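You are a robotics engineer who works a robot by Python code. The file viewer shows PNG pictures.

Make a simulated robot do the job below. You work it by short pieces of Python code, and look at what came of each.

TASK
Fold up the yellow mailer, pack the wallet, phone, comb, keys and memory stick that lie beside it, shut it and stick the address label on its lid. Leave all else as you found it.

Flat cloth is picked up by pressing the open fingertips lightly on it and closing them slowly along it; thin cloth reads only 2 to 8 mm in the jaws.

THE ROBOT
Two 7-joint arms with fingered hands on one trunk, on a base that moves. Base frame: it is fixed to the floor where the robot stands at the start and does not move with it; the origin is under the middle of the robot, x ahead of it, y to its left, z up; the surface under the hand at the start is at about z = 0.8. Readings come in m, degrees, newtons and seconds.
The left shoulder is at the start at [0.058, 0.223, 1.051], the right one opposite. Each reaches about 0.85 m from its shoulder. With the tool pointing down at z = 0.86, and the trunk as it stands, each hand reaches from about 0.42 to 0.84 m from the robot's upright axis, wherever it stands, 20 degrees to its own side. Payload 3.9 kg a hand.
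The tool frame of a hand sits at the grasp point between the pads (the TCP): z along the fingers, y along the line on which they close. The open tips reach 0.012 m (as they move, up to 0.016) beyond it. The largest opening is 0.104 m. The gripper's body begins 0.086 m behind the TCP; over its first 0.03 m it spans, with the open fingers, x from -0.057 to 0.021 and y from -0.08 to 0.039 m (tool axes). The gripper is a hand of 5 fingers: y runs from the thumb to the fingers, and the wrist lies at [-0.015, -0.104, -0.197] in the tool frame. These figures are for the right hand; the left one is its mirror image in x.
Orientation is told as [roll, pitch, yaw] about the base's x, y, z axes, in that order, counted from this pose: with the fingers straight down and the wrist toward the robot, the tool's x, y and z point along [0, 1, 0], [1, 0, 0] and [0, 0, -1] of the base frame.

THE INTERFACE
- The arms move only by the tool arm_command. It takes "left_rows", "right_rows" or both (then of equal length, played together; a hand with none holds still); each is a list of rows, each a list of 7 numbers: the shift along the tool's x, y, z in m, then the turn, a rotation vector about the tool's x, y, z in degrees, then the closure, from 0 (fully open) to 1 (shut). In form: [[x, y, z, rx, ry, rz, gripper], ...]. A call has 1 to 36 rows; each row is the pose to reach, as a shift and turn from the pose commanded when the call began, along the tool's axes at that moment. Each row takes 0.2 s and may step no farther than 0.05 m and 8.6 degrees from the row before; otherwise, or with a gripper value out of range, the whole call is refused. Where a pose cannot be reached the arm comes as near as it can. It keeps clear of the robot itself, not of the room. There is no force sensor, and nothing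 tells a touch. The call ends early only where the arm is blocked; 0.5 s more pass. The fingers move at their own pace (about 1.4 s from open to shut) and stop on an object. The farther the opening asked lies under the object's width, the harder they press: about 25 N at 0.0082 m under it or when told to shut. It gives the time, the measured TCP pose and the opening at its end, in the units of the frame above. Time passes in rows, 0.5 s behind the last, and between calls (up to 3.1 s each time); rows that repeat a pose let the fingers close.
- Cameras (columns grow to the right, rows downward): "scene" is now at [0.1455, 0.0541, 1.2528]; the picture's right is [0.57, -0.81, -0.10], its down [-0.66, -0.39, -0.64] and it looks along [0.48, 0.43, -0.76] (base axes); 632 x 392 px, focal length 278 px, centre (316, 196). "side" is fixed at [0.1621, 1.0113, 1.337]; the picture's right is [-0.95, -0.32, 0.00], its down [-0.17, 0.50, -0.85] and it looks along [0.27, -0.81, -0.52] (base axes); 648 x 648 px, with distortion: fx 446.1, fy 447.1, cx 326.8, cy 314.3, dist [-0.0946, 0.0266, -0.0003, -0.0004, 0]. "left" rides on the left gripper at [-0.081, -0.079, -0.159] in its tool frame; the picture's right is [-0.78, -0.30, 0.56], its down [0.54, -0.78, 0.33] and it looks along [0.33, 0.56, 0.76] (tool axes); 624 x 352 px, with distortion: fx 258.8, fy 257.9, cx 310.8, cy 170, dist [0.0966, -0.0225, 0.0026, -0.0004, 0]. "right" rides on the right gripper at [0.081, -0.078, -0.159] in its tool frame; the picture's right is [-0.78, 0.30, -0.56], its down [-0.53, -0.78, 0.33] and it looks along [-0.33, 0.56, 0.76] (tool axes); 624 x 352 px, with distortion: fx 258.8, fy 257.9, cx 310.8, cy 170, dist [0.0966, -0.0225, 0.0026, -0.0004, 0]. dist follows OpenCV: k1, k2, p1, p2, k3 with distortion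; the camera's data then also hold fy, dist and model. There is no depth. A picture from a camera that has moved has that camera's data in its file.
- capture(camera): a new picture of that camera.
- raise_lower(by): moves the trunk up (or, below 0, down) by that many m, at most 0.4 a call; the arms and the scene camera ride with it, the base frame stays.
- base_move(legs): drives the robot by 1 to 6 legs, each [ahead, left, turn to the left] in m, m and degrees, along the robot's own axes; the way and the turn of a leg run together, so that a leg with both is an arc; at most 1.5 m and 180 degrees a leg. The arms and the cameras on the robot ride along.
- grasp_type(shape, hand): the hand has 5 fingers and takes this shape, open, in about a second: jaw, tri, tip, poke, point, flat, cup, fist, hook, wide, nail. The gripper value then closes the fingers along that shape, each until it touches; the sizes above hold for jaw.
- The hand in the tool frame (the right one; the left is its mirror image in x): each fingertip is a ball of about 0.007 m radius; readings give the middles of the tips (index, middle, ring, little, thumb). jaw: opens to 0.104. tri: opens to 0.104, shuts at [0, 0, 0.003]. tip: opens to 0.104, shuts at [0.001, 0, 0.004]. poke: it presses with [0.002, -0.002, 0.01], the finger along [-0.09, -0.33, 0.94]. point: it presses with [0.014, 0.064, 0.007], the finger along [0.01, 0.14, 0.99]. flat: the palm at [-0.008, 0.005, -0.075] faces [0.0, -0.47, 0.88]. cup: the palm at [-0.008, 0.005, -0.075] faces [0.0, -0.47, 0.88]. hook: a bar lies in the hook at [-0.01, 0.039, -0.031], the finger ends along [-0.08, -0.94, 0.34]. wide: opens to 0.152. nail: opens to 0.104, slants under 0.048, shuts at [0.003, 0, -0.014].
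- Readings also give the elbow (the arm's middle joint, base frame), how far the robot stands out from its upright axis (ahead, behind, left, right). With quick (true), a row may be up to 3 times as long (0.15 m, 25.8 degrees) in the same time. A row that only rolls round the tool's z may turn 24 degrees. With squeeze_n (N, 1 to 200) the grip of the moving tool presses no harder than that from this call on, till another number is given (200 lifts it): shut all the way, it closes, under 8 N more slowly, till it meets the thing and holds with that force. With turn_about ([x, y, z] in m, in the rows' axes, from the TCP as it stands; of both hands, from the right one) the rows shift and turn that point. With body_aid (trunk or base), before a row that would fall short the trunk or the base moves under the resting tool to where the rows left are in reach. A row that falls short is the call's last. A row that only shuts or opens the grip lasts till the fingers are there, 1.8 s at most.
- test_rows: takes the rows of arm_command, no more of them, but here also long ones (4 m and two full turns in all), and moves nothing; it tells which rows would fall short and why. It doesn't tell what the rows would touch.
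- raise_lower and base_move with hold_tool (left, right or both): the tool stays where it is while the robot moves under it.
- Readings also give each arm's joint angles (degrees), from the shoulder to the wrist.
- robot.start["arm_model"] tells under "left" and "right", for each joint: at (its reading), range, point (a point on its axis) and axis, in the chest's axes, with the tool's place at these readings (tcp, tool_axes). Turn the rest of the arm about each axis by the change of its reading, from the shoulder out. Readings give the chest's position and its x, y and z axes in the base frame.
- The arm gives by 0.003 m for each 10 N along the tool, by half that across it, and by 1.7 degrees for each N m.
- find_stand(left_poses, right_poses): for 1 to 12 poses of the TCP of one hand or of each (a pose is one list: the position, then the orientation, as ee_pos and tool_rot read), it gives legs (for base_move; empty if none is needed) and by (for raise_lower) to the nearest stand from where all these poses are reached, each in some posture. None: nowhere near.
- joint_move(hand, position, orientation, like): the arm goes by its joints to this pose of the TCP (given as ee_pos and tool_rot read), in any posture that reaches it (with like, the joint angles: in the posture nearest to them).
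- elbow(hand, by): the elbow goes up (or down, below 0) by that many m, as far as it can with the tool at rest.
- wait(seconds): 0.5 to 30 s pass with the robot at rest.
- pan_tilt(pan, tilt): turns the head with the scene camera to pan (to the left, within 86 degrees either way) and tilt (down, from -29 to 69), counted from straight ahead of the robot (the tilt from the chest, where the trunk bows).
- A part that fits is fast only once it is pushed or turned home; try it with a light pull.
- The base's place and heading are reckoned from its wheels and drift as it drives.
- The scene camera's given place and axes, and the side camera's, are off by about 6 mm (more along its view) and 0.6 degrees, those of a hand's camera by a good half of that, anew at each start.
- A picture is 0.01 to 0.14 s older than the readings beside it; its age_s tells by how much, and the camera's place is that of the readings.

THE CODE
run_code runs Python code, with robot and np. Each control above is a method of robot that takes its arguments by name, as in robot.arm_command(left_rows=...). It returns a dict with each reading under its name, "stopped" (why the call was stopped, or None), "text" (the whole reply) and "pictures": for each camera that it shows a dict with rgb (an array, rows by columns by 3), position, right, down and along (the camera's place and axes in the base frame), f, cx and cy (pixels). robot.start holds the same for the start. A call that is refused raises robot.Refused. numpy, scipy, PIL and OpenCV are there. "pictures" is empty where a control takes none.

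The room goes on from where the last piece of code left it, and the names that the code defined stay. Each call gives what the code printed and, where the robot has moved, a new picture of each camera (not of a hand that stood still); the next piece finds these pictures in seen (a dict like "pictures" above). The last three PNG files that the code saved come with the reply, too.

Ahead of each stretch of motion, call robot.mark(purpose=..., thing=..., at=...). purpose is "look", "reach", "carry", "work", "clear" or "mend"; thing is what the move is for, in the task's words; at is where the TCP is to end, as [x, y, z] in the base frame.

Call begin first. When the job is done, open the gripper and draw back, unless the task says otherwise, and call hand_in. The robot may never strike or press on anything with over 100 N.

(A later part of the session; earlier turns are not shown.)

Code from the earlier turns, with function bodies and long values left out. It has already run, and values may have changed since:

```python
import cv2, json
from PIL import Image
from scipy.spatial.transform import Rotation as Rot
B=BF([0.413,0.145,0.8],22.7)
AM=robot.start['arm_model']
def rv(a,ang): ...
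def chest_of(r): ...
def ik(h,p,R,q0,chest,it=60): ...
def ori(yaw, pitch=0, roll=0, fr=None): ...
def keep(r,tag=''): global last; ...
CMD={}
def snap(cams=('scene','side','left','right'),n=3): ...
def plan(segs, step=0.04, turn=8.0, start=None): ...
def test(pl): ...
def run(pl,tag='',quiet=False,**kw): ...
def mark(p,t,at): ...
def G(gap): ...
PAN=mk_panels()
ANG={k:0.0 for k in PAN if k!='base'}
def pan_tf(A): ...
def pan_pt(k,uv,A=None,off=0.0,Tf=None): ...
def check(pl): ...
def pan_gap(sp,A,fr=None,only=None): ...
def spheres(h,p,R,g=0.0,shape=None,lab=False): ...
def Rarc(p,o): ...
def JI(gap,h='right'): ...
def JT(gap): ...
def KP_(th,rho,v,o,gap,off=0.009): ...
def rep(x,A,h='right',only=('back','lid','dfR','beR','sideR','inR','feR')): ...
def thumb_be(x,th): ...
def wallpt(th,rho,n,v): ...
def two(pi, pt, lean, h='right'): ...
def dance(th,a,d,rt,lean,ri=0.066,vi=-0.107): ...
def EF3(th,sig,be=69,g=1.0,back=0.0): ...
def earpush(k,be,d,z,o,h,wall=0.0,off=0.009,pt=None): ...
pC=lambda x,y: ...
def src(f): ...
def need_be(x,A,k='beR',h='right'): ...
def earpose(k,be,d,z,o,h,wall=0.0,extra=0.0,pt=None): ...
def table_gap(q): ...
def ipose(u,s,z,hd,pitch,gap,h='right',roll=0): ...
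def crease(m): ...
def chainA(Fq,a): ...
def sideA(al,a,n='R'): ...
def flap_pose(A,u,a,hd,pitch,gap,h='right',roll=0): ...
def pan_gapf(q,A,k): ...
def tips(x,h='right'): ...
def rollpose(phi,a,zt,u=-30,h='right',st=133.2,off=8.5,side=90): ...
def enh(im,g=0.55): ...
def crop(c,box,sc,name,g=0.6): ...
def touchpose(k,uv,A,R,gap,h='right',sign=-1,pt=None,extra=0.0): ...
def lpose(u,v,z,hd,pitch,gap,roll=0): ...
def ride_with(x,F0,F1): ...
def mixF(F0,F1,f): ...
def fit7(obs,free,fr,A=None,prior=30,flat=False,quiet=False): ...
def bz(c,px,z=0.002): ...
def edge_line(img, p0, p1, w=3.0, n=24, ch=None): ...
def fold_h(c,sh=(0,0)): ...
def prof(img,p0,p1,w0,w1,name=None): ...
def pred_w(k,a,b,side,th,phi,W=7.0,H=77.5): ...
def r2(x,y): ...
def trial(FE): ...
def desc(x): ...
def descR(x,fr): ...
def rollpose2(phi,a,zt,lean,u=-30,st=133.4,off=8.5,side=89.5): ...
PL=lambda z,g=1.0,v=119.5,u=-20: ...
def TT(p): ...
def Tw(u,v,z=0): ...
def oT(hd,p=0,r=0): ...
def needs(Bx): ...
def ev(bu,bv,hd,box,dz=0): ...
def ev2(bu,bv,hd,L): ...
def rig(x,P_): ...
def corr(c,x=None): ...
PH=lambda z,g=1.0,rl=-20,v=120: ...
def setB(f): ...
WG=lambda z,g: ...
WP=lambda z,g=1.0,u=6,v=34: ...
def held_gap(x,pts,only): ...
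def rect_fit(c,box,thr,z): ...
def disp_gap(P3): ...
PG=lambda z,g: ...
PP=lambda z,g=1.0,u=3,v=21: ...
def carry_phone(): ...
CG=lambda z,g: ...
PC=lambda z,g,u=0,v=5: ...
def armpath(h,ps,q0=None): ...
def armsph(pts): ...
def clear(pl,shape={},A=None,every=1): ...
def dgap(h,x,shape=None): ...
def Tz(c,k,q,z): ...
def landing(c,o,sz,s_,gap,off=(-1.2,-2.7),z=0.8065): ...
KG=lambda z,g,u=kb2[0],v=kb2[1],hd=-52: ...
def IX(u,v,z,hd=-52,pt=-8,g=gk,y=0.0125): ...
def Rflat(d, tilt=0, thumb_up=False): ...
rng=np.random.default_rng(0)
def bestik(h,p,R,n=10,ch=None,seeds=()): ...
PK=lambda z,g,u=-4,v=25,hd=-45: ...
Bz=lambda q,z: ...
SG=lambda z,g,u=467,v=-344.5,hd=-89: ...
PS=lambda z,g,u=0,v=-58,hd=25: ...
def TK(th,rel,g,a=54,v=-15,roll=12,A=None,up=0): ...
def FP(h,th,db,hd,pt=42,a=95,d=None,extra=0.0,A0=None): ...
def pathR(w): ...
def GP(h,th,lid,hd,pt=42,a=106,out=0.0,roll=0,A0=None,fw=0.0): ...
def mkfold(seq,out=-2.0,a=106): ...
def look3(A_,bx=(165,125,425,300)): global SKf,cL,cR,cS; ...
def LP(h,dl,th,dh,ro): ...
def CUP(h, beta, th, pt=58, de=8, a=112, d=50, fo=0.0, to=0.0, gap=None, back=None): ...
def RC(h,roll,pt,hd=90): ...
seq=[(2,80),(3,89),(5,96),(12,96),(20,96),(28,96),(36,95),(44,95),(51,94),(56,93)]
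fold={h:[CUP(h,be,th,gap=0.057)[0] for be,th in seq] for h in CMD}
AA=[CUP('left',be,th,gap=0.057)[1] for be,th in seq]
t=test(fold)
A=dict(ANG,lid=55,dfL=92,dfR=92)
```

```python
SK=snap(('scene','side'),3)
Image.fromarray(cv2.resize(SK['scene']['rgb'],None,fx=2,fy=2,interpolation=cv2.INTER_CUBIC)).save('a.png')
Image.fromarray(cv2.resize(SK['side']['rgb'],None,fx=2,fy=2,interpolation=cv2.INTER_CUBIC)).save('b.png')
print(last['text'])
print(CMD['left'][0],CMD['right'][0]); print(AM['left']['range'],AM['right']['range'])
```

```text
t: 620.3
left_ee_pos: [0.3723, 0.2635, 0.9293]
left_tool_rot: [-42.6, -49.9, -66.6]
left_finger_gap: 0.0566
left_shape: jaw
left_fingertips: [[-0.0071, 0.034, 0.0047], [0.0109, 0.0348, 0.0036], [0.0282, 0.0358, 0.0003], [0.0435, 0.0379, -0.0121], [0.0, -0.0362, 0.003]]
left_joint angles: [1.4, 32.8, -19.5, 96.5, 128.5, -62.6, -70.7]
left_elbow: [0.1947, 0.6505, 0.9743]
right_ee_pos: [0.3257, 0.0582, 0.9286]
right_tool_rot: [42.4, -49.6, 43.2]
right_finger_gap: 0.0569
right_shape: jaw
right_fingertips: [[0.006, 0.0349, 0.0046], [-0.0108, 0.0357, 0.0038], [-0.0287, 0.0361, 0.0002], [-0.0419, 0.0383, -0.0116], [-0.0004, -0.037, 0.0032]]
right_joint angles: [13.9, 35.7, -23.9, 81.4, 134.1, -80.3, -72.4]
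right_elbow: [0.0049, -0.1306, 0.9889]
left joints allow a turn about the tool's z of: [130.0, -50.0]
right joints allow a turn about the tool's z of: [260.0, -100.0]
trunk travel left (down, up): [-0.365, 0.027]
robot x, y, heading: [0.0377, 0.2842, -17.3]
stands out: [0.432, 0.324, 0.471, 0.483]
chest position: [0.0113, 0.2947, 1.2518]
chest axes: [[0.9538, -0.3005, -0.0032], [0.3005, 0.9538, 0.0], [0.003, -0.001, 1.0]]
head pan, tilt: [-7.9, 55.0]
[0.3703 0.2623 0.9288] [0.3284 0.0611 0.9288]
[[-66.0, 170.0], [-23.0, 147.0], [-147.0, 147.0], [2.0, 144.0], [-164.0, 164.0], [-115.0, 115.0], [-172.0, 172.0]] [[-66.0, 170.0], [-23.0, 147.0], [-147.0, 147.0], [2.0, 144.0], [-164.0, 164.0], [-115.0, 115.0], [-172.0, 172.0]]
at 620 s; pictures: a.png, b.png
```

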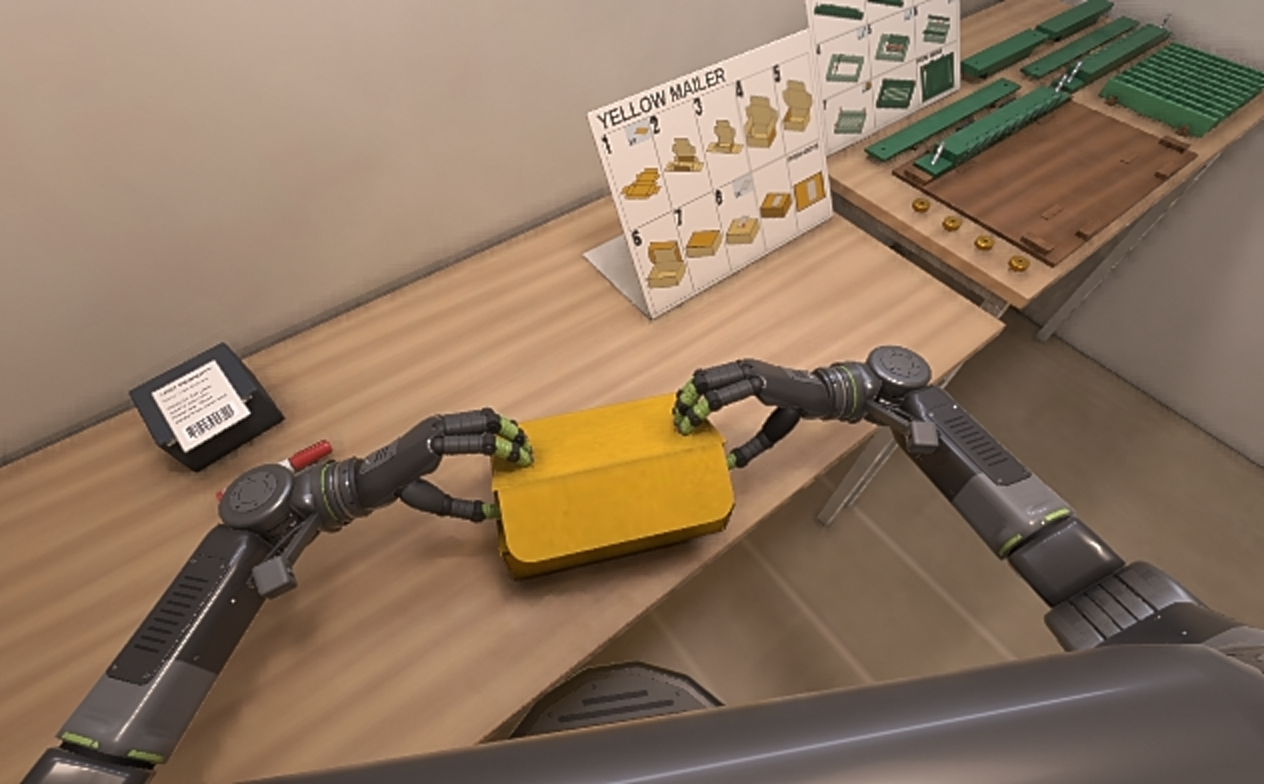

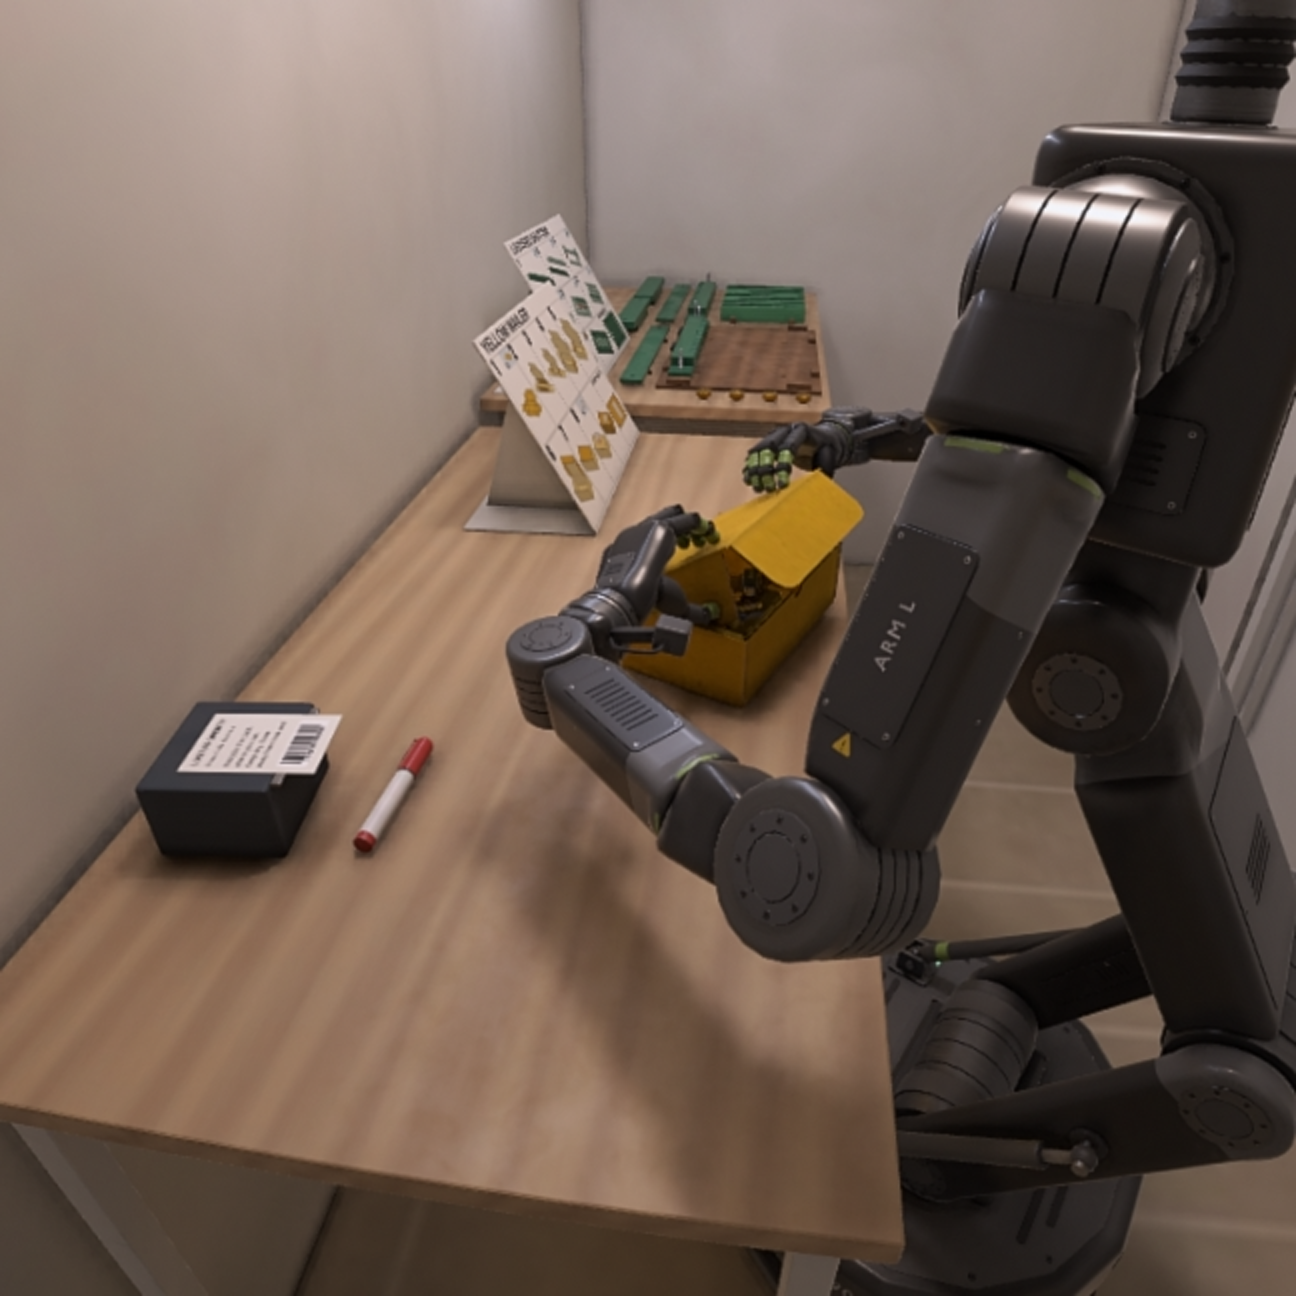

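```python
def AA(al,th,df=89): return dict(ANG,back=89.5,lid=90.5-al,tuck=th,dfL=df,dfR=df)
def RT(pt,yaw=0,roll=0):
    # pitch about the box's v axis, then roll about tool y (fingers lean left), yaw about the tool's z
    return ori(0,pt)@rv([0,1,0],roll)@rv([0,0,1],-yaw)
def CT(al,th,R,gap,a=50,v=0,to=0.0):
    A=AA(al,th);tp=B.w(pan_pt('tuck',[309+a,v],A,off=-(8.75+to)))
    return (tp-R@JT(gap/1000),R,G(gap/1000)),A
print('chest',B.b(chest_of(last)[0])*1000 if isinstance(chest_of(last),tuple) else chest_of(last))
q0=np.array(last['right_joint angles'],float)
for yaw in (0,20,35):
  for roll in (0,20,35,50):
    R=RT(19,yaw,roll);o=[]
    for al,th in ((43,62),(31,105),(22,105)):
        x,A=CT(al,th,R,62)
        q,e,m,pts=bestik('right',x[0],x[1],n=3,seeds=[q0]);o.append('e%.3f m%.0f'%(e,m))
    x,A=CT(31,105,R,62)
    print(yaw,roll,o,q.round(),'z',(B.R.T@R[:,2]).round(2),rep(x,A,only=('lid','tuck','front')))
print((B.b(pts)*1000).round())
```

```text
chest [-385.4135   61.3102  451.3   ]
0 0 ['e0.000 m3', 'e0.000 m10', 'e0.000 m13'] [  -5.   12.  -50.  131.  145.   77. -138.] z [ 0.33 -0.   -0.95] low 103 thumb | front 26th lid -1fi tuck -1th
0 20 ['e0.025 m1', 'e0.000 m7', 'e0.000 m11'] [-24.  -2. -22. 133.  -2. -53.  12.] z [ 0.31  0.34 -0.89] low 103 thumb | front 26th lid -5fi tuck -1th
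0 35 ['e0.007 m1', 'e0.000 m10', 'e0.000 m14'] [ 43.  50. -97. 130. -28. -51. 120.] z [ 0.27  0.57 -0.77] low 103 thumb | front 26th lid -7fi tuck -1th
0 50 ['e0.000 m6', 'e0.000 m17', 'e0.000 m21'] [ 25.  53. -78. 123. 137.  26. -46.] z [ 0.21  0.77 -0.61] low 103 thumb | front 26th lid -15pa tuck -14pa
20 0 ['e0.000 m1', 'e0.000 m9', 'e0.000 m12'] [  7.  23. -58. 132. -19. -75.  36.] z [ 0.33 -0.   -0.95] low 103 thumb | front 26th lid -6in tuck -1th
20 20 ['e0.019 m1', 'e0.000 m8', 'e0.000 m11'] [-16.  13. -27. 133.  11. -50.   6.] z [ 0.31  0.34 -0.89] low 103 thumb | front 26th lid 1in tuck -1th
20 35 ['e0.000 m3', 'e0.000 m13', 'e0.000 m16'] [ -2.  40. -43. 128.  11. -26.  41.] z [ 0.27  0.57 -0.77] low 103 thumb | front 26th lid 4fi tuck -1th
20 50 ['e0.000 m10', 'e0.000 m21', 'e0.000 m25'] [ -3.  42. -41. 119.  74.  -8. -11.] z [ 0.21  0.77 -0.61] low 103 thumb | front 26th lid -7pa tuck -7pa
35 0 ['e0.002 m1', 'e0.000 m9', 'e0.000 m11'] [  9.  25. -57. 133.  -7. -70.  22.] z [ 0.33 -0.   -0.95] low 103 thumb | front 26th lid -7in tuck -1th
35 20 ['e0.006 m1', 'e0.000 m10', 'e0.000 m13'] [ 33.  47. -81. 131. -11. -41.  63.] z [ 0.31  0.34 -0.89] low 103 thumb | front 26th lid -3in tuck -1th
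35 35 ['e0.000 m5', 'e0.000 m15', 'e0.000 m19'] [ 31.  53. -81. 125. -32. -19.  91.] z [ 0.27  0.57 -0.77] low 103 thumb | front 26th lid 4in tuck -1th
35 50 ['e0.000 m13', 'e0.000 m24', 'e0.000 m28'] [ -9.  33. -29. 116. 102. -26. -55.] z [ 0.21  0.77 -0.61] low 103 thumb | front 26th lid 0pa tuck -1th
[[-362.  -98.  451.]
 [-369. -167.  451.]
 [-387. -219.  370.]
 [-411. -334.  172.]
 [-324. -291.  155.]
 [-148. -185.  158.]
 [-118. -139.  153.]]
at 620 s; pictures: none, as the robot has not moved
```

```python
A35=AA(35,62.6,92)
Rt=RT(19,20,30)
for gap in (56,58,60,62,64):
    x,A=CT(31,105,Rt,gap,v=5);print(gap,rep(x,A,only=('lid','tuck','front')),tips(x))
x0=CMD['right']
p1=(x0[0]+B.R@np.array([-0.002,-0.012,0.012]),x0[1],G(0.068))
p2=(x0[0]+B.R@np.array([-0.010,-0.028,0.055]),x0[1],G(0.068))
xs,_=CT(35,62.6,Rt,58,a=57,v=5,to=3)
xa=(xs[0]+B.R@np.array([0,-0.020,0.022]),Rt,G(0.058))
def slerp(Ra,Rb,f): return Ra@Rot.from_rotvec(Rot.from_matrix(Ra.T@Rb).as_rotvec()*f).as_matrix()
p2=(p2[0],slerp(x0[1],Rt,0.12),p2[2])
p3=(B.w(np.array([-45,-95,212])/1000),slerp(x0[1],Rt,0.5),G(0.068))
pl=plan([dict(right=p1,n=2),dict(right=p2,n=2),dict(right=p3),dict(right=xa),dict(right=xs,n=2)])
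ap=armpath('right',pl['right'])
for x,a in zip(pl['right'],ap): print((B.b(x[0])*1000).round(),rep(x,A35,only=('lid','tuck','dfR','sideR','front')),'e%.4f m%.0f'%(a[1],a[2]),a[0].round())
check(pl);t=test(pl)
```

```text
56 low 103 thumb | front 25th lid -1fi tuck -1th (array([-16.,  31., 146.]), array([-73.,   5., 111.]))
58 low 103 thumb | front 25th lid 0fi tuck -1th (array([-15.,  32., 147.]), array([-73.,   5., 111.]))
60 low 103 thumb | front 25th lid 2fi tuck -1th (array([-13.,  33., 148.]), array([-73.,   5., 111.]))
62 low 103 thumb | front 25th lid 4fi tuck -1th (array([-11.,  33., 149.]), array([-73.,   5., 111.]))
64 low 103 thumb | front 25th lid 5fi tuck -1th (array([-10.,  34., 150.]), array([-73.,   5., 111.]))
[ -28. -109.  134.] low 94 wrist | front 34th lid 5in tuck 16in dfR 7th sideR 15th e0.0000 m30 [ 14.  36. -24.  82. 134. -80. -72.]
[ -29. -115.  140.] low 99 thumb | front 37th lid 11in tuck 17in dfR 15th sideR 21th e0.0000 m29 [ 14.  37. -23.  82. 135. -81. -71.]
[ -33. -123.  162.] low 121 thumb | front 53th lid 27in tuck 27in dfR 22th sideR 45th e0.0000 m28 [ 11.  41. -21.  89. 136. -76. -67.]
[ -37. -131.  183.] low 143 thumb | front 73th lid 33th tuck 33th dfR 32th sideR 68th e0.0000 m28 [  8.  45. -18.  96. 136. -71. -64.]
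[ -40. -119.  193.] low 154 thumb | front 79th lid 22th tuck 20th dfR 25th sideR 76th e0.0000 m31 [  4.  48. -16. 105. 133. -60. -59.]
[ -42. -107.  202.] low 165 thumb | front 88th lid 17th tuck 15th dfR 24th sideR 86th e0.0000 m30 [  0.  52. -16. 114. 129. -48. -53.]
[-45. -95. 212.] low 177 thumb | front 98th lid 24th tuck 20th dfR 32th sideR 97th e0.0000 m22 [ -2.  57. -17. 122. 122. -36. -45.]
[-51. -73. 207.] low 173 thumb | front 95th lid 29th tuck 21th dfR 42th sideR 99th e0.0000 m14 [  2.  63. -29. 130. 105. -20. -28.]
[-58. -50. 201.] low 170 thumb | front 92th lid 35th tuck 22th dfR 61th sideR 107th e0.0000 m7 [  2.  60. -32. 137.  57. -20.  16.]
[-64. -28. 196.] low 167 thumb | front 90th lid 37fi tuck 22th dfR 72fi sideR 120th e0.0000 m2 [ -5.  46. -27. 142.  36. -37.  26.]
[-71.  -5. 191.] low 163 thumb | front 88th lid 28fi tuck 22th dfR 81fi sideR 135th e0.0292 m1 [ -8.  34. -30. 143.  19. -50.  29.]
[-71.   5. 180.] low 152 thumb | front 77th lid 18fi tuck 12th dfR 82fi sideR 137th e0.0122 m1 [ -8.  32. -32. 143.  17. -49.  28.]
[-71.  15. 169.] low 141 thumb | front 67th lid 8fi tuck 3th dfR 80fi sideR 138th e0.0000 m2 [ -9.  30. -33. 142.  14. -48.  27.]
min hand gap 0.046 at row 12
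TEST 13 right hand would fall short: row 11, 12 (row 11: joint 4 at its end (1 is at the shoulder); short by 0.018 m and 5.0 degrees; another posture of the arm reaches the last pose; with body_aid the robot looks for a place from which the rows are in reach)
right fingertips at the last pose, as now bent (base frame): [[0.34, 0.197, 0.984], [0.346, 0.182, 0.979], [0.35, 0.165, 0.977], [0.351, 0.148, 0.983], [0.278, 0.183, 0.949]]
at 620 s; pictures: scene, side
```

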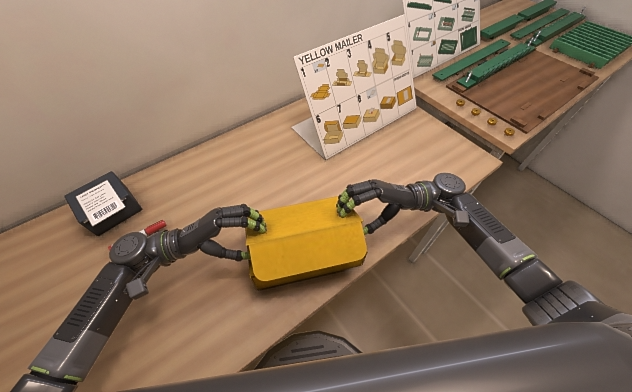

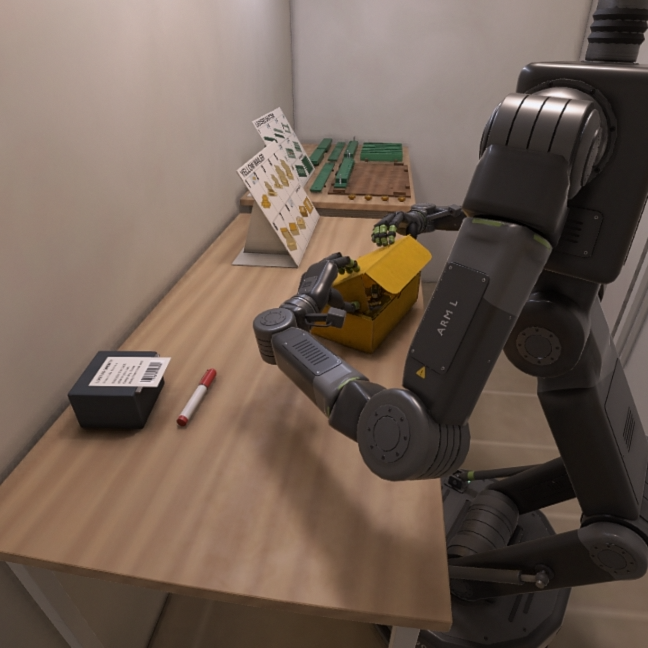

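```python
def fingap(x,A):
    q,lab=spheres('right',*x,lab=True);m=(lab=='index')|(lab=='fing');g=pan_gap(q[m],A,only=['lid','tuck'])
    o=(lab=='palm')|(lab=='flange');g2=pan_gap(q[o],A,only=['lid','tuck'])
    return g['lid'][0],min(g2['lid'][0],g2['tuck'][0])
qs=np.array([-3,45,-25,125,70,-22,0.]);ch=chest_of(last)
for pt in (19,28,36):
  for yaw,roll in ((20,35),(30,35),(30,42),(40,35),(40,42),(40,50),(50,42)):
    R=RT(pt,yaw,roll)
    for gap in range(40,90,2):
        x,A=CT(31,105,R,gap,v=5)
        if fingap(x,A)[0]>=0: break
    n_in=B.R@pan_tf(A)['tuck'][0][:,2];nt=R.T@n_in
    o=[];q=qs
    for al,th,a in ((35,62.6,57),(31,105,50),(22,105,50)):
        x_,A_=CT(al,th,R,gap,a=a,v=5);q,e,m,pts=ik('right',x_[0],x_[1],q,ch,it=30);o.append('q4 %.0f q6 %.0f e%.3f'%(q[3],q[5],e))
    print(pt,yaw,roll,'gap',gap,'palm',fingap(x,A)[1],'n',nt.round(2),o,tips(x)[0])
```

```text
19 20 35 gap 58 palm 14 n [-0.59  0.66  0.47] ['q4 140 q6 -42 e0.000', 'q4 131 q6 -35 e0.000', 'q4 128 q6 -29 e0.000'] [-15.  31. 149.]
19 30 35 gap 56 palm 18 n [-0.69  0.54  0.47] ['q4 139 q6 -37 e0.000', 'q4 130 q6 -30 e0.000', 'q4 126 q6 -24 e0.000'] [-25.  39. 152.]
19 30 42 gap 54 palm 9 n [-0.74  0.52  0.43] ['q4 135 q6 -26 e0.000', 'q4 126 q6 -19 e0.000', 'q4 122 q6 -13 e0.000'] [-28.  35. 154.]
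19 40 35 gap 58 palm 23 n [-0.78  0.42  0.47] ['q4 137 q6 -33 e0.000', 'q4 128 q6 -25 e0.000', 'q4 125 q6 -20 e0.000'] [-33.  48. 155.]
19 40 42 gap 56 palm 13 n [-0.82  0.38  0.43] ['q4 133 q6 -22 e0.000', 'q4 124 q6 -13 e0.000', 'q4 120 q6 -5 e0.000'] [-36.  43. 159.]
19 40 50 gap 52 palm 0 n [-0.86  0.35  0.37] ['q4 128 q6 -14 e0.000', 'q4 119 q6 -25 e0.000', 'q4 115 q6 -31 e0.000'] [-40.  36. 161.]
19 50 42 gap 60 palm 18 n [-0.87  0.23  0.43] ['q4 132 q6 -17 e0.000', 'q4 122 q6 -14 e0.000', 'q4 119 q6 -19 e0.000'] [-45.  51. 164.]
28 20 35 gap 52 palm 18 n [-0.62  0.54  0.57] ['q4 139 q6 -31 e0.000', 'q4 130 q6 -24 e0.000', 'q4 127 q6 -19 e0.000'] [-26.  29. 154.]
28 30 35 gap 54 palm 23 n [-0.7   0.42  0.57] ['q4 138 q6 -27 e0.000', 'q4 129 q6 -20 e0.000', 'q4 125 q6 -14 e0.000'] [-33.  38. 157.]
28 30 42 gap 52 palm 14 n [-0.76  0.39  0.52] ['q4 134 q6 -16 e0.000', 'q4 125 q6 -8 e0.000', 'q4 121 q6 -1 e0.000'] [-36.  34. 159.]
28 40 35 gap 58 palm 29 n [-0.77  0.29  0.57] ['q4 137 q6 -24 e0.000', 'q4 128 q6 -16 e0.000', 'q4 124 q6 -11 e0.000'] [-40.  48. 161.]
28 40 42 gap 54 palm 19 n [-0.82  0.25  0.52] ['q4 133 q6 -11 e0.000', 'q4 124 q6 2 e0.000', 'q4 120 q6 9 e0.000'] [-45.  42. 163.]
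28 40 50 gap 52 palm 7 n [-0.87  0.21  0.45] ['q4 128 q6 -25 e0.000', 'q4 118 q6 -34 e0.000', 'q4 114 q6 -39 e0.000'] [-48.  36. 165.]
28 50 42 gap 56 palm 23 n [-0.85  0.11  0.52] ['q4 132 q6 -5 e0.000', 'q4 122 q6 -19 e0.000', 'q4 119 q6 -26 e0.000'] [-55.  49. 164.]
36 20 35 gap 48 palm 22 n [-0.64  0.42  0.65] ['q4 138 q6 -19 e0.000', 'q4 129 q6 -13 e0.000', 'q4 125 q6 -8 e0.000'] [-35.  28. 157.]
36 30 35 gap 52 palm 28 n [-0.7   0.31  0.65] ['q4 137 q6 -17 e0.000', 'q4 128 q6 -10 e0.000', 'q4 124 q6 -5 e0.000'] [-41.  37. 161.]
36 30 42 gap 50 palm 20 n [-0.76  0.27  0.59] ['q4 133 q6 -5 e0.000', 'q4 124 q6 4 e0.000', 'q4 120 q6 10 e0.000'] [-44.  34. 163.]
36 40 35 gap 58 palm 34 n [-0.74  0.18  0.65] ['q4 136 q6 -15 e0.000', 'q4 127 q6 -7 e0.000', 'q4 123 q6 -2 e0.000'] [-48.  48. 165.]
36 40 42 gap 54 palm 25 n [-0.8   0.13  0.59] ['q4 132 q6 2 e0.000', 'q4 123 q6 12 e0.000', 'q4 119 q6 16 e0.000'] [-52.  42. 166.]
36 40 50 gap 48 palm 13 n [-0.86  0.08  0.51] ['q4 126 q6 -31 e0.000', 'q4 117 q6 -41 e0.000', 'q4 112 q6 -46 e0.000'] [-57.  35. 165.]
36 50 42 gap 52 palm 29 n [-0.81 -0.01  0.59] ['q4 131 q6 10 e0.000', 'q4 122 q6 15 e0.000', 'q4 118 q6 18 e0.000'] [-63.  47. 163.]
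at 620 s; pictures: none, as the robot has not moved
```

```python
def fingap(x,A,h='left'):
    q,lab=spheres(h,*x,lab=True);m=(lab=='index')|(lab=='fing');g=pan_gap(q[m],A,only=['lid','tuck'])
    o=(lab=='palm')|(lab=='flange');g2=pan_gap(q[o],A,only=['lid','tuck'])
    return g['lid'][0],min(g2['lid'][0],g2['tuck'][0])
qs=np.array([10,20,-30,115,30,-55,10.])
for v in (0,-25):
 for pt in (19,26):
  for yaw,roll in ((0,0),(8,8),(10,15),(15,22)):
    R=RT(pt,-yaw,-roll)
    for gap in range(40,90,2):
        x,A=CT(31,105,R,gap,v=v)
        if fingap(x,A)[0]>=0: break
    n_in=B.R@pan_tf(A)['tuck'][0][:,2];nt=R.T@n_in
    o=[];q=qs
    for al,th,a in ((40,62.6,57),(31,105,50),(22,105,50)):
        x_,A_=CT(al,th,R,gap,a=a,v=v);q,e,m,pts=ik('left',x_[0],x_[1],q,ch,it=30);o.append('q4 %.0f q6 %.0f e%.3f m%.0f'%(q[3],q[5],e,m))
    print(v,pt,yaw,roll,'gap',gap,'palm',fingap(x,A)[1],'n',nt.round(2),o,q.round())
print((B.b(pts)*1000).round())
```

```text
0 19 0 0 gap 64 palm 38 n [0.   0.82 0.57] ['q4 129 q6 -91 e0.000 m12', 'q4 123 q6 -85 e0.000 m17', 'q4 120 q6 -82 e0.000 m20'] [ -6.  -3. -55. 120. -52. -82.  47.]
0 19 8 8 gap 64 palm 35 n [0.19 0.8  0.57] ['q4 135 q6 -85 e0.000 m9', 'q4 128 q6 -78 e0.000 m16', 'q4 125 q6 -75 e0.000 m19'] [ -5.   4. -54. 125. -40. -75.  46.]
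0 19 10 15 gap 62 palm 31 n [0.29 0.78 0.55] ['q4 138 q6 -79 e0.000 m6', 'q4 130 q6 -71 e0.000 m14', 'q4 127 q6 -67 e0.000 m17'] [ -5.   9. -52. 127. -33. -67.  49.]
0 19 15 22 gap 60 palm 26 n [0.42 0.74 0.53] ['q4 140 q6 -70 e0.000 m4', 'q4 131 q6 -61 e0.000 m13', 'q4 128 q6 -57 e0.000 m16'] [ -6.  14. -49. 128. -25. -57.  48.]
0 26 0 0 gap 56 palm 39 n [0.   0.74 0.67] ['q4 129 q6 -81 e0.000 m13', 'q4 122 q6 -78 e0.000 m19', 'q4 119 q6 -76 e0.000 m22'] [ -9.  -1. -57. 119. -61. -76.  53.]
0 26 8 8 gap 56 palm 36 n [0.2  0.72 0.66] ['q4 135 q6 -74 e0.000 m9', 'q4 127 q6 -69 e0.000 m17', 'q4 124 q6 -68 e0.000 m20'] [ -9.   6. -56. 124. -50. -68.  50.]
0 26 10 15 gap 56 palm 32 n [0.3  0.7  0.65] ['q4 137 q6 -67 e0.000 m7', 'q4 130 q6 -62 e0.000 m14', 'q4 126 q6 -60 e0.000 m18'] [-10.  10. -53. 126. -44. -60.  52.]
0 26 15 22 gap 54 palm 28 n [0.43 0.65 0.62] ['q4 139 q6 -59 e0.000 m5', 'q4 131 q6 -51 e0.000 m13', 'q4 127 q6 -48 e0.000 m17'] [-12.  14. -49. 127. -36. -48.  49.]
-25 19 0 0 gap 64 palm 38 n [0.   0.82 0.57] ['q4 125 q6 -91 e0.000 m9', 'q4 118 q6 -85 e0.000 m14', 'q4 116 q6 -83 e0.000 m17'] [ -4.  -6. -57. 116. -53. -83.  49.]
-25 19 8 8 gap 64 palm 35 n [0.19 0.8  0.57] ['q4 130 q6 -85 e0.000 m14', 'q4 124 q6 -78 e0.000 m20', 'q4 121 q6 -76 e0.000 m23'] [ -3.   1. -56. 121. -42. -76.  47.]
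-25 19 10 15 gap 62 palm 31 n [0.29 0.78 0.55] ['q4 134 q6 -79 e0.000 m10', 'q4 126 q6 -72 e0.000 m18', 'q4 124 q6 -69 e0.000 m20'] [ -4.   6. -54. 124. -36. -69.  50.]
-25 19 15 22 gap 60 palm 26 n [0.42 0.74 0.53] ['q4 136 q6 -70 e0.000 m8', 'q4 128 q6 -62 e0.000 m16', 'q4 125 q6 -59 e0.000 m19'] [ -4.  11. -52. 125. -28. -59.  49.]
-25 26 0 0 gap 56 palm 39 n [0.   0.74 0.67] ['q4 124 q6 -81 e0.000 m10', 'q4 118 q6 -79 e0.000 m16', 'q4 115 q6 -78 e0.000 m18'] [ -8.  -5. -59. 115. -62. -78.  54.]
-25 26 8 8 gap 56 palm 36 n [0.2  0.72 0.66] ['q4 130 q6 -75 e0.000 m14', 'q4 123 q6 -71 e0.000 m21', 'q4 120 q6 -69 e0.000 m24'] [ -7.   2. -58. 120. -52. -69.  51.]
-25 26 10 15 gap 56 palm 32 n [0.3  0.7  0.65] ['q4 134 q6 -68 e0.000 m10', 'q4 126 q6 -63 e0.000 m18', 'q4 123 q6 -62 e0.000 m21'] [ -8.   7. -56. 123. -46. -62.  53.]
-25 26 15 22 gap 54 palm 28 n [0.43 0.65 0.62] ['q4 136 q6 -59 e0.000 m8', 'q4 128 q6 -53 e0.000 m16', 'q4 124 q6 -51 e0.000 m20'] [ -9.  11. -52. 124. -38. -51.  51.]
[[-332.  208.  452.]
 [-325.  277.  452.]
 [-338.  297.  357.]
 [-360.  328.  130.]
 [-309.  245.  144.]
 [-208.   80.  215.]
 [-163.   55.  195.]]
at 620 s; pictures: none, as the robot has not moved
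```

```python
Rt=RT(20,-4,-5);VT=-12
for gap in (60,61,62,63,64):
    x,A=CT(31,105,Rt,gap,v=VT);print(gap,fingap(x,A),tips(x,'left'))
GT=63
x0=CMD['left']
xs,_=CT(35,62.6,Rt,GT,a=57,v=VT,to=5)
p1=(x0[0]+B.R@np.array([-0.002,0.012,0.012]),x0[1],G(0.068))
p2=(x0[0]+B.R@np.array([-0.012,0.028,0.055]),slerp(x0[1],Rt,0.12),G(0.068))
p3=(B.w(np.array([-42,98,205])/1000),slerp(x0[1],Rt,0.52),G(0.068))
xa=(xs[0]+B.R@np.array([0.003,0.022,0.016]),slerp(x0[1],Rt,0.94),G(GT/1000))
pl=plan([dict(left=p1,n=2),dict(left=p2,n=2),dict(left=p3),dict(left=xa),dict(left=xs,n=2)])
ap=armpath('left',pl['left'])
for x,a in zip(pl['left'],ap): print((B.b(x[0])*1000).round(),rep(x,A35,'left',only=('lid','tuck','dfL','sideL','front')),'e%.4f m%.0f'%(a[1],a[2]),a[0].round())
check(pl);t=test(pl)
```

```text
60 (-2, 36) (array([ -3., -23., 137.]), array([-73., -12., 111.]))
61 (-1, 36) (array([ -2., -23., 137.]), array([-73., -12., 111.]))
62 (0, 36) (array([ -1., -23., 138.]), array([-73., -12., 111.]))
63 (1, 36) (array([ -0., -23., 138.]), array([-73., -12., 111.]))
64 (1, 36) (array([  1., -24., 138.]), array([-73., -12., 111.]))
[-28. 109. 134.] low 94 wrist | front 34th lid 5in tuck 16in dfL 7th sideL 15th e0.0000 m35 [  1.  34. -19.  97. 129. -63. -70.]
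[-29. 115. 140.] low 99 thumb | front 37th lid 11in tuck 17in dfL 15th sideL 21th e0.0000 m34 [  1.  35. -18.  98. 130. -63. -69.]
[-34. 123. 162.] low 121 thumb | front 53th lid 26in tuck 26in dfL 23th sideL 45th e0.0000 m36 [ -4.  39. -15. 107. 128. -55. -64.]
[-39. 131. 183.] low 144 thumb | front 73th lid 34th tuck 33th dfL 33th sideL 69th e0.0000 m29 [ -8.  44. -13. 115. 126. -48. -59.]
[-40. 124. 188.] low 150 thumb | front 76th lid 28th tuck 26th dfL 30th sideL 73th e0.0000 m22 [-10.  48. -14. 122. 119. -37. -52.]
[-40. 118. 192.] low 156 thumb | front 80th lid 23th tuck 20th dfL 27th sideL 77th e0.0000 m16 [ -9.  54. -20. 128. 109. -23. -40.]
[-41. 111. 196.] low 162 thumb | front 84th lid 20th tuck 16th dfL 26th sideL 82th e0.0000 m10 [ -4.  61. -29. 134.  70. -12.   0.]
[-41. 105. 201.] low 168 thumb | front 90th lid 20th tuck 15th dfL 28th sideL 88th e0.0000 m4 [-11.  48. -18. 140.  49. -29.  15.]
[-42.  98. 205.] low 174 thumb | front 95th lid 23th tuck 18th dfL 31th sideL 94th e0.0146 m1 [-12.  38. -17. 143.  35. -43.  21.]
[-46.  80. 201.] low 171 thumb | front 92th lid 27th tuck 18th dfL 39th sideL 95th e0.0439 m1 [-12.  26. -22. 143.  19. -55.  24.]
[-50.  62. 196.] low 168 thumb | front 90th lid 31th tuck 18th dfL 53th sideL 100th e0.0521 m1 [-12.  16. -29. 143.   2. -65.  24.]
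[-54.  44. 192.] low 165 thumb | front 87th lid 36th tuck 18th dfL 60fi sideL 109th e0.0364 m1 [-13.   7. -38. 143. -15. -71.  24.]
[-58.  26. 188.] low 162 thumb | front 85th lid 32fi tuck 18th dfL 65fi sideL 121th e0.0020 m1 [-13.  -1. -45. 143. -31. -75.  25.]
[-62.   7. 183.] low 159 thumb | front 82th lid 26fi tuck 17th dfL 73fi sideL 134th e0.0000 m6 [-15.  -8. -51. 138. -45. -78.  27.]
[-64.  -4. 175.] low 151 thumb | front 76th lid 18fi tuck 11th dfL 77fi sideL 140th e0.0000 m10 [-15. -10. -53. 134. -50. -77.  29.]
[-65. -15. 167.] low 143 thumb | front 68th lid 10fi tuck 5th dfL 84fi sideL 141fi e0.0000 m11 [-16. -12. -55. 130. -55. -77.  32.]
min hand gap 0.047 at row 15
TEST 16 left hand would fall short: row 10, 11, 12, 13, 14, 15, 16 (row 10: joint 4 at its end (1 is at the shoulder); short by 0.02 m and 8.0 degrees; another posture of the arm reaches the last pose; with body_aid the robot looks for a place from which the rows are in reach)
left fingertips at the last pose, as now bent (base frame): [[0.34, 0.139, 0.977], [0.345, 0.156, 0.976], [0.35, 0.172, 0.979], [0.353, 0.188, 0.99], [0.278, 0.164, 0.953]]
at 620 s; pictures: scene, side
```

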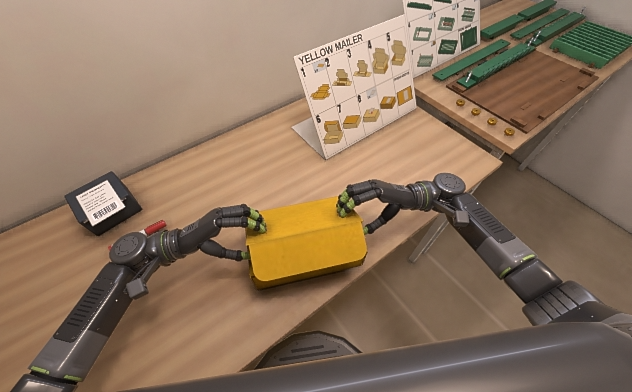

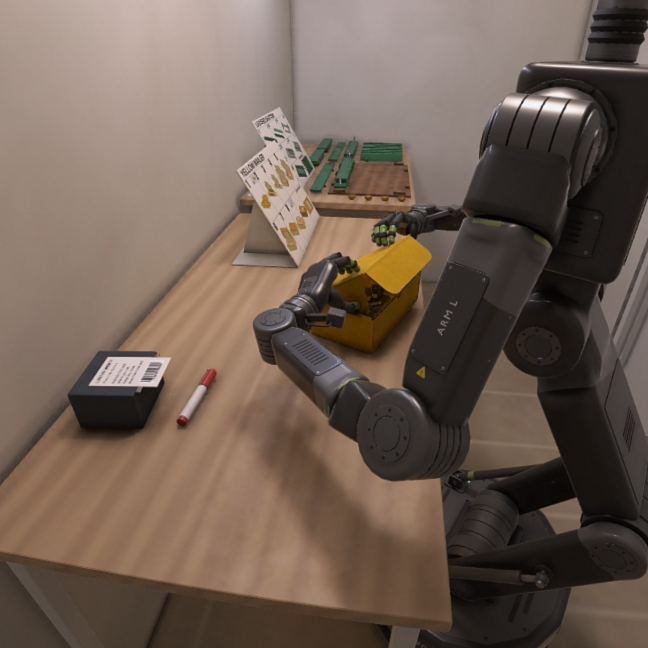

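```python
def evalpl(h,pl,A,only):
    ap=armpath(h,pl[h]);cl=[]
    for x in pl[h]:
        g=pan_gap(spheres(h,*x),A,only=only);cl.append(min(v[0] for v in g.values()))
    Q=np.array([a[0] for a in ap]);return np.array(cl),Q,max(a[1] for a in ap)
res=[]
for f3,(u3,v3,z3) in [(0.3,(-40,70,198)),(0.35,(-35,60,200)),(0.4,(-35,50,200))]:
  for f4,(u4,v4,z4) in [(0.55,(-50,-5,190)),(0.65,(-50,-15,190)),(0.7,(-45,-20,195))]:
    p3=(B.w(np.array([u3,v3,z3])/1000),slerp(x0[1],Rt,f3),G(0.068))
    p4=(B.w(np.array([u4,v4,z4])/1000),slerp(x0[1],Rt,f4),G(GT/1000))
    xa=(xs[0]+B.R@np.array([0.003,-0.002,0.010]),slerp(x0[1],Rt,0.95),G(GT/1000))
    pl=plan([dict(left=p1,n=2),dict(left=p2,n=2),dict(left=p3),dict(left=p4),dict(left=xa),dict(left=xs,n=1)])
    cl,Q,e=evalpl('left',pl,A35,['lid','tuck','dfL','sideL','front'])
    print(f3,f4,len(cl),cl[2:-1].min(),'q4',Q[:,3].max().round(),'q6',Q[:,5].max().round(),'dq',np.abs(np.diff(Q,axis=0)).max().round(),'e%.4f'%e,Q[-1].round());res.append(pl)
```

```text
0.3 0.55 15 3 q4 140.0 q6 -15.0 dq 42.0 e0.0000 [-20. -15. -53. 130. -56. -73.  28.]
0.3 0.65 15 3 q4 141.0 q6 -15.0 dq 42.0 e0.0000 [-19. -15. -53. 130. -56. -74.  29.]
0.3 0.7 15 3 q4 141.0 q6 -15.0 dq 42.0 e0.0000 [-17. -13. -54. 130. -55. -76.  31.]
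0.35 0.55 16 -1 q4 140.0 q6 -18.0 dq 41.0 e0.0000 [-19. -15. -53. 130. -56. -73.  29.]
0.35 0.65 16 -1 q4 141.0 q6 -18.0 dq 41.0 e0.0000 [-18. -14. -53. 130. -56. -75.  30.]
0.35 0.7 15 -1 q4 141.0 q6 -18.0 dq 41.0 e0.0000 [-16. -13. -54. 130. -55. -77.  31.]
0.4 0.55 15 0 q4 140.0 q6 -14.0 dq 40.0 e0.0000 [-19. -15. -53. 130. -56. -74.  29.]
0.4 0.65 15 0 q4 141.0 q6 -14.0 dq 40.0 e0.0000 [-18. -14. -53. 130. -56. -75.  30.]
0.4 0.7 15 0 q4 141.0 q6 -14.0 dq 40.0 e0.0000 [-16. -13. -54. 130. -55. -77.  31.]
at 620 s; pictures: none, as the robot has not moved
```

```python
import time
def mkL(z):
    p3=(B.w(z[0:3]/1000),B.R@Rot.from_rotvec(np.radians(z[3:6])).as_matrix()@B.R.T@slerp(x0[1],Rt,0.33),G(0.068))
    p4=(B.w(z[6:9]/1000),B.R@Rot.from_rotvec(np.radians(z[9:12])).as_matrix()@B.R.T@slerp(x0[1],Rt,0.68),G(GT/1000))
    xa=(xs[0]+B.R@np.array([0.001,0,0.010]),slerp(x0[1],Rt,0.96),G(GT/1000))
    return plan([dict(left=p1,n=2),dict(left=p2,n=2),dict(left=p3),dict(left=p4),dict(left=xa),dict(left=xs,n=1)])
def costL(z):
    pl=mkL(z);cl,Q,e=evalpl('left',pl,A35,['lid','tuck','dfL'])
    P=np.array([x[0] for x in pl['left']]);L=np.linalg.norm(np.diff(P,axis=0),axis=1).sum()*1000
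    return L/40+len(cl)*0.3+2*max(0,13-cl[2:-1].min())+2*max(0,Q[:,3].max()-139)+0.25*np.abs(np.diff(Q,axis=0)).max()+e*1000,cl,Q
z=np.array([-35,70,210,0,0,0,-45,0,200,0,0,0.]);c=costL(z)[0];t0=time.time();it=0
while time.time()-t0<40:
    it+=1;zn=z+rng.normal(size=12)*np.array([8,8,5,3,3,3]*2)*(rng.random(12)<0.5);cn=costL(zn)[0]
    if cn<c: z,c=zn,cn
pl=mkL(z);c,cl,Q=costL(z);print(it,c,z.round())
for x,k,q in zip(pl['left'],cl,Q): print((B.b(x[0])*1000).round(),k,q.round())
check(pl);t=test(pl)
```

```text
197 19.21738225551666 [-38.  59. 226.  12.  -5. -22. -41. -27. 211. -16. -11. -14.]
[-28. 109. 134.] 5 [  1.  34. -19.  97. 129. -63. -70.]
[-29. 115. 140.] 11 [  1.  35. -18.  98. 130. -63. -69.]
[-34. 123. 162.] 23 [ -4.  39. -15. 107. 128. -55. -64.]
[-39. 131. 183.] 33 [ -8.  44. -13. 115. 126. -48. -59.]
[-39. 107. 198.] 13 [  1.  48. -21. 120. 116. -42. -48.]
[-38.  83. 212.] 13 [ 14.  51. -31. 124. 104. -39. -33.]
[-38.  59. 226.] 29 [ 27.  50. -40. 127.  90. -43. -17.]
[-39.  42. 223.] 25 [ 23.  48. -42. 130.  77. -35.  -6.]
[-39.  25. 220.] 22 [ 17.  44. -41. 133.  58. -32.   7.]
[-40.   7. 217.] 20 [  9.  37. -39. 134.  42. -33.  15.]
[-41. -10. 214.] 18 [  1.  28. -37. 135.  28. -34.  18.]
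[-41. -27. 211.] 15 [ -6.  18. -36. 134.  16. -33.  19.]
[-45. -25. 205.] 15 [-11.  11. -36. 137.   6. -42.  18.]
[-49. -23. 199.] 15 [-15.   4. -37. 139.  -5. -50.  17.]
[-53. -21. 194.] 15 [-18.  -3. -40. 139. -17. -55.  16.]
[-57. -19. 188.] 14 [-21. -10. -43. 138. -29. -59.  16.]
[-61. -17. 183.] 13 [-24. -15. -46. 136. -41. -62.  17.]
[-64. -15. 177.] 12 [-27. -21. -49. 133. -53. -65.  19.]
[-65. -15. 167.] 5 [-28. -22. -50. 130. -58. -64.  22.]
min hand gap 0.047 at row 18
TEST 19 every row is in reach
left fingertips at the last pose, as now bent (base frame): [[0.34, 0.139, 0.977], [0.345, 0.156, 0.976], [0.35, 0.172, 0.979], [0.353, 0.188, 0.99], [0.278, 0.164, 0.953]]
at 620 s; pictures: scene, side
```

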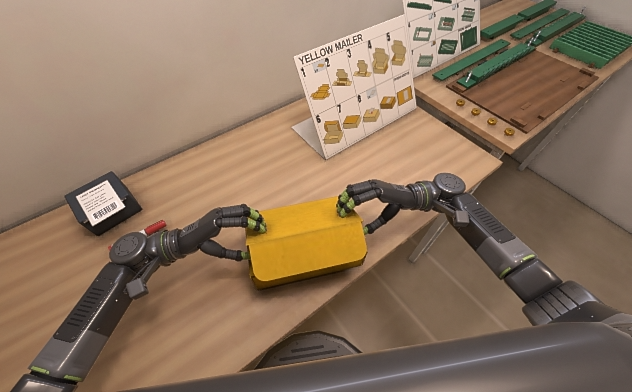

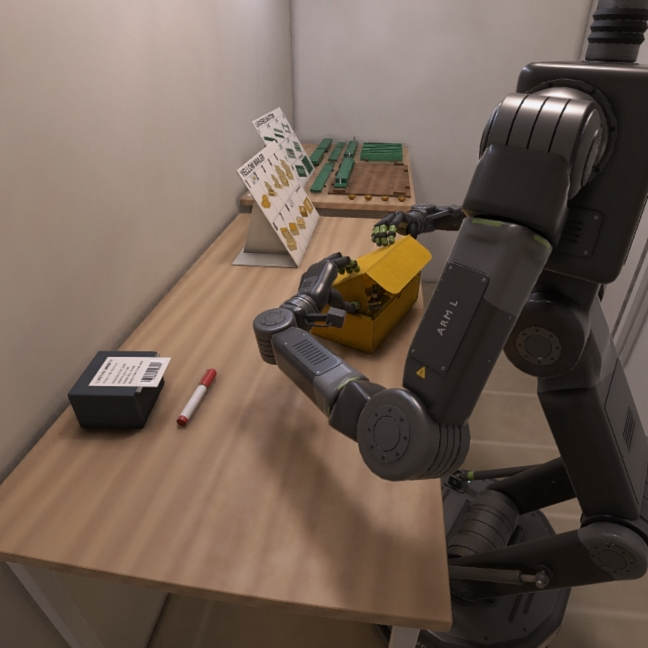

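```python
seq=[(35,62.6,57),(34,75,55),(33,86,53),(32,96,51.5),(31,105,50),(27,105,50),(23,105,50)]
more=[dict(left=CT(al,th,Rt,GT,a=a,v=VT)[0]) for al,th,a in seq]
more.append(dict(left=(B.w(np.array([-55,-15,66])/1000),Rt,G(0.085)),n=3))
pl2=plan(more,start=dict(CMD,left=list(pl['left'][-1])))
t=test(dict(left=pl['left']+pl2['left']))
if 'short' not in t['text']:
    mark('reach','mailer tuck flap',xs[0]);r=run(pl,'left to tuck',squeeze_n=200);look3(A35)
```

```text
TEST 29 every row is in reach
left fingertips at the last pose, as now bent (base frame): [[0.35, 0.136, 0.875], [0.356, 0.153, 0.874], [0.36, 0.17, 0.877], [0.363, 0.186, 0.889], [0.288, 0.161, 0.851]]
t 625.3 rows 19
  left box [-65.2 -15.5 167.2] err mm [ 0.2 -1.  -0.1] rot err 0.4 gap 0.0633 q [5.5, -0.5, -66.3, 130.3, -46.4, -98.1, 47.7]
  right box [ -28.3 -106.5  128.9] err mm [-0.9 -3.8  0.6] rot err 0.2 gap 0.0541 q [13.9, 35.7, -23.9, 81.5, 134.0, -80.2, -72.3]
at 625 s; pictures: scene, right, left, side, a.png, b.png, c.png
```

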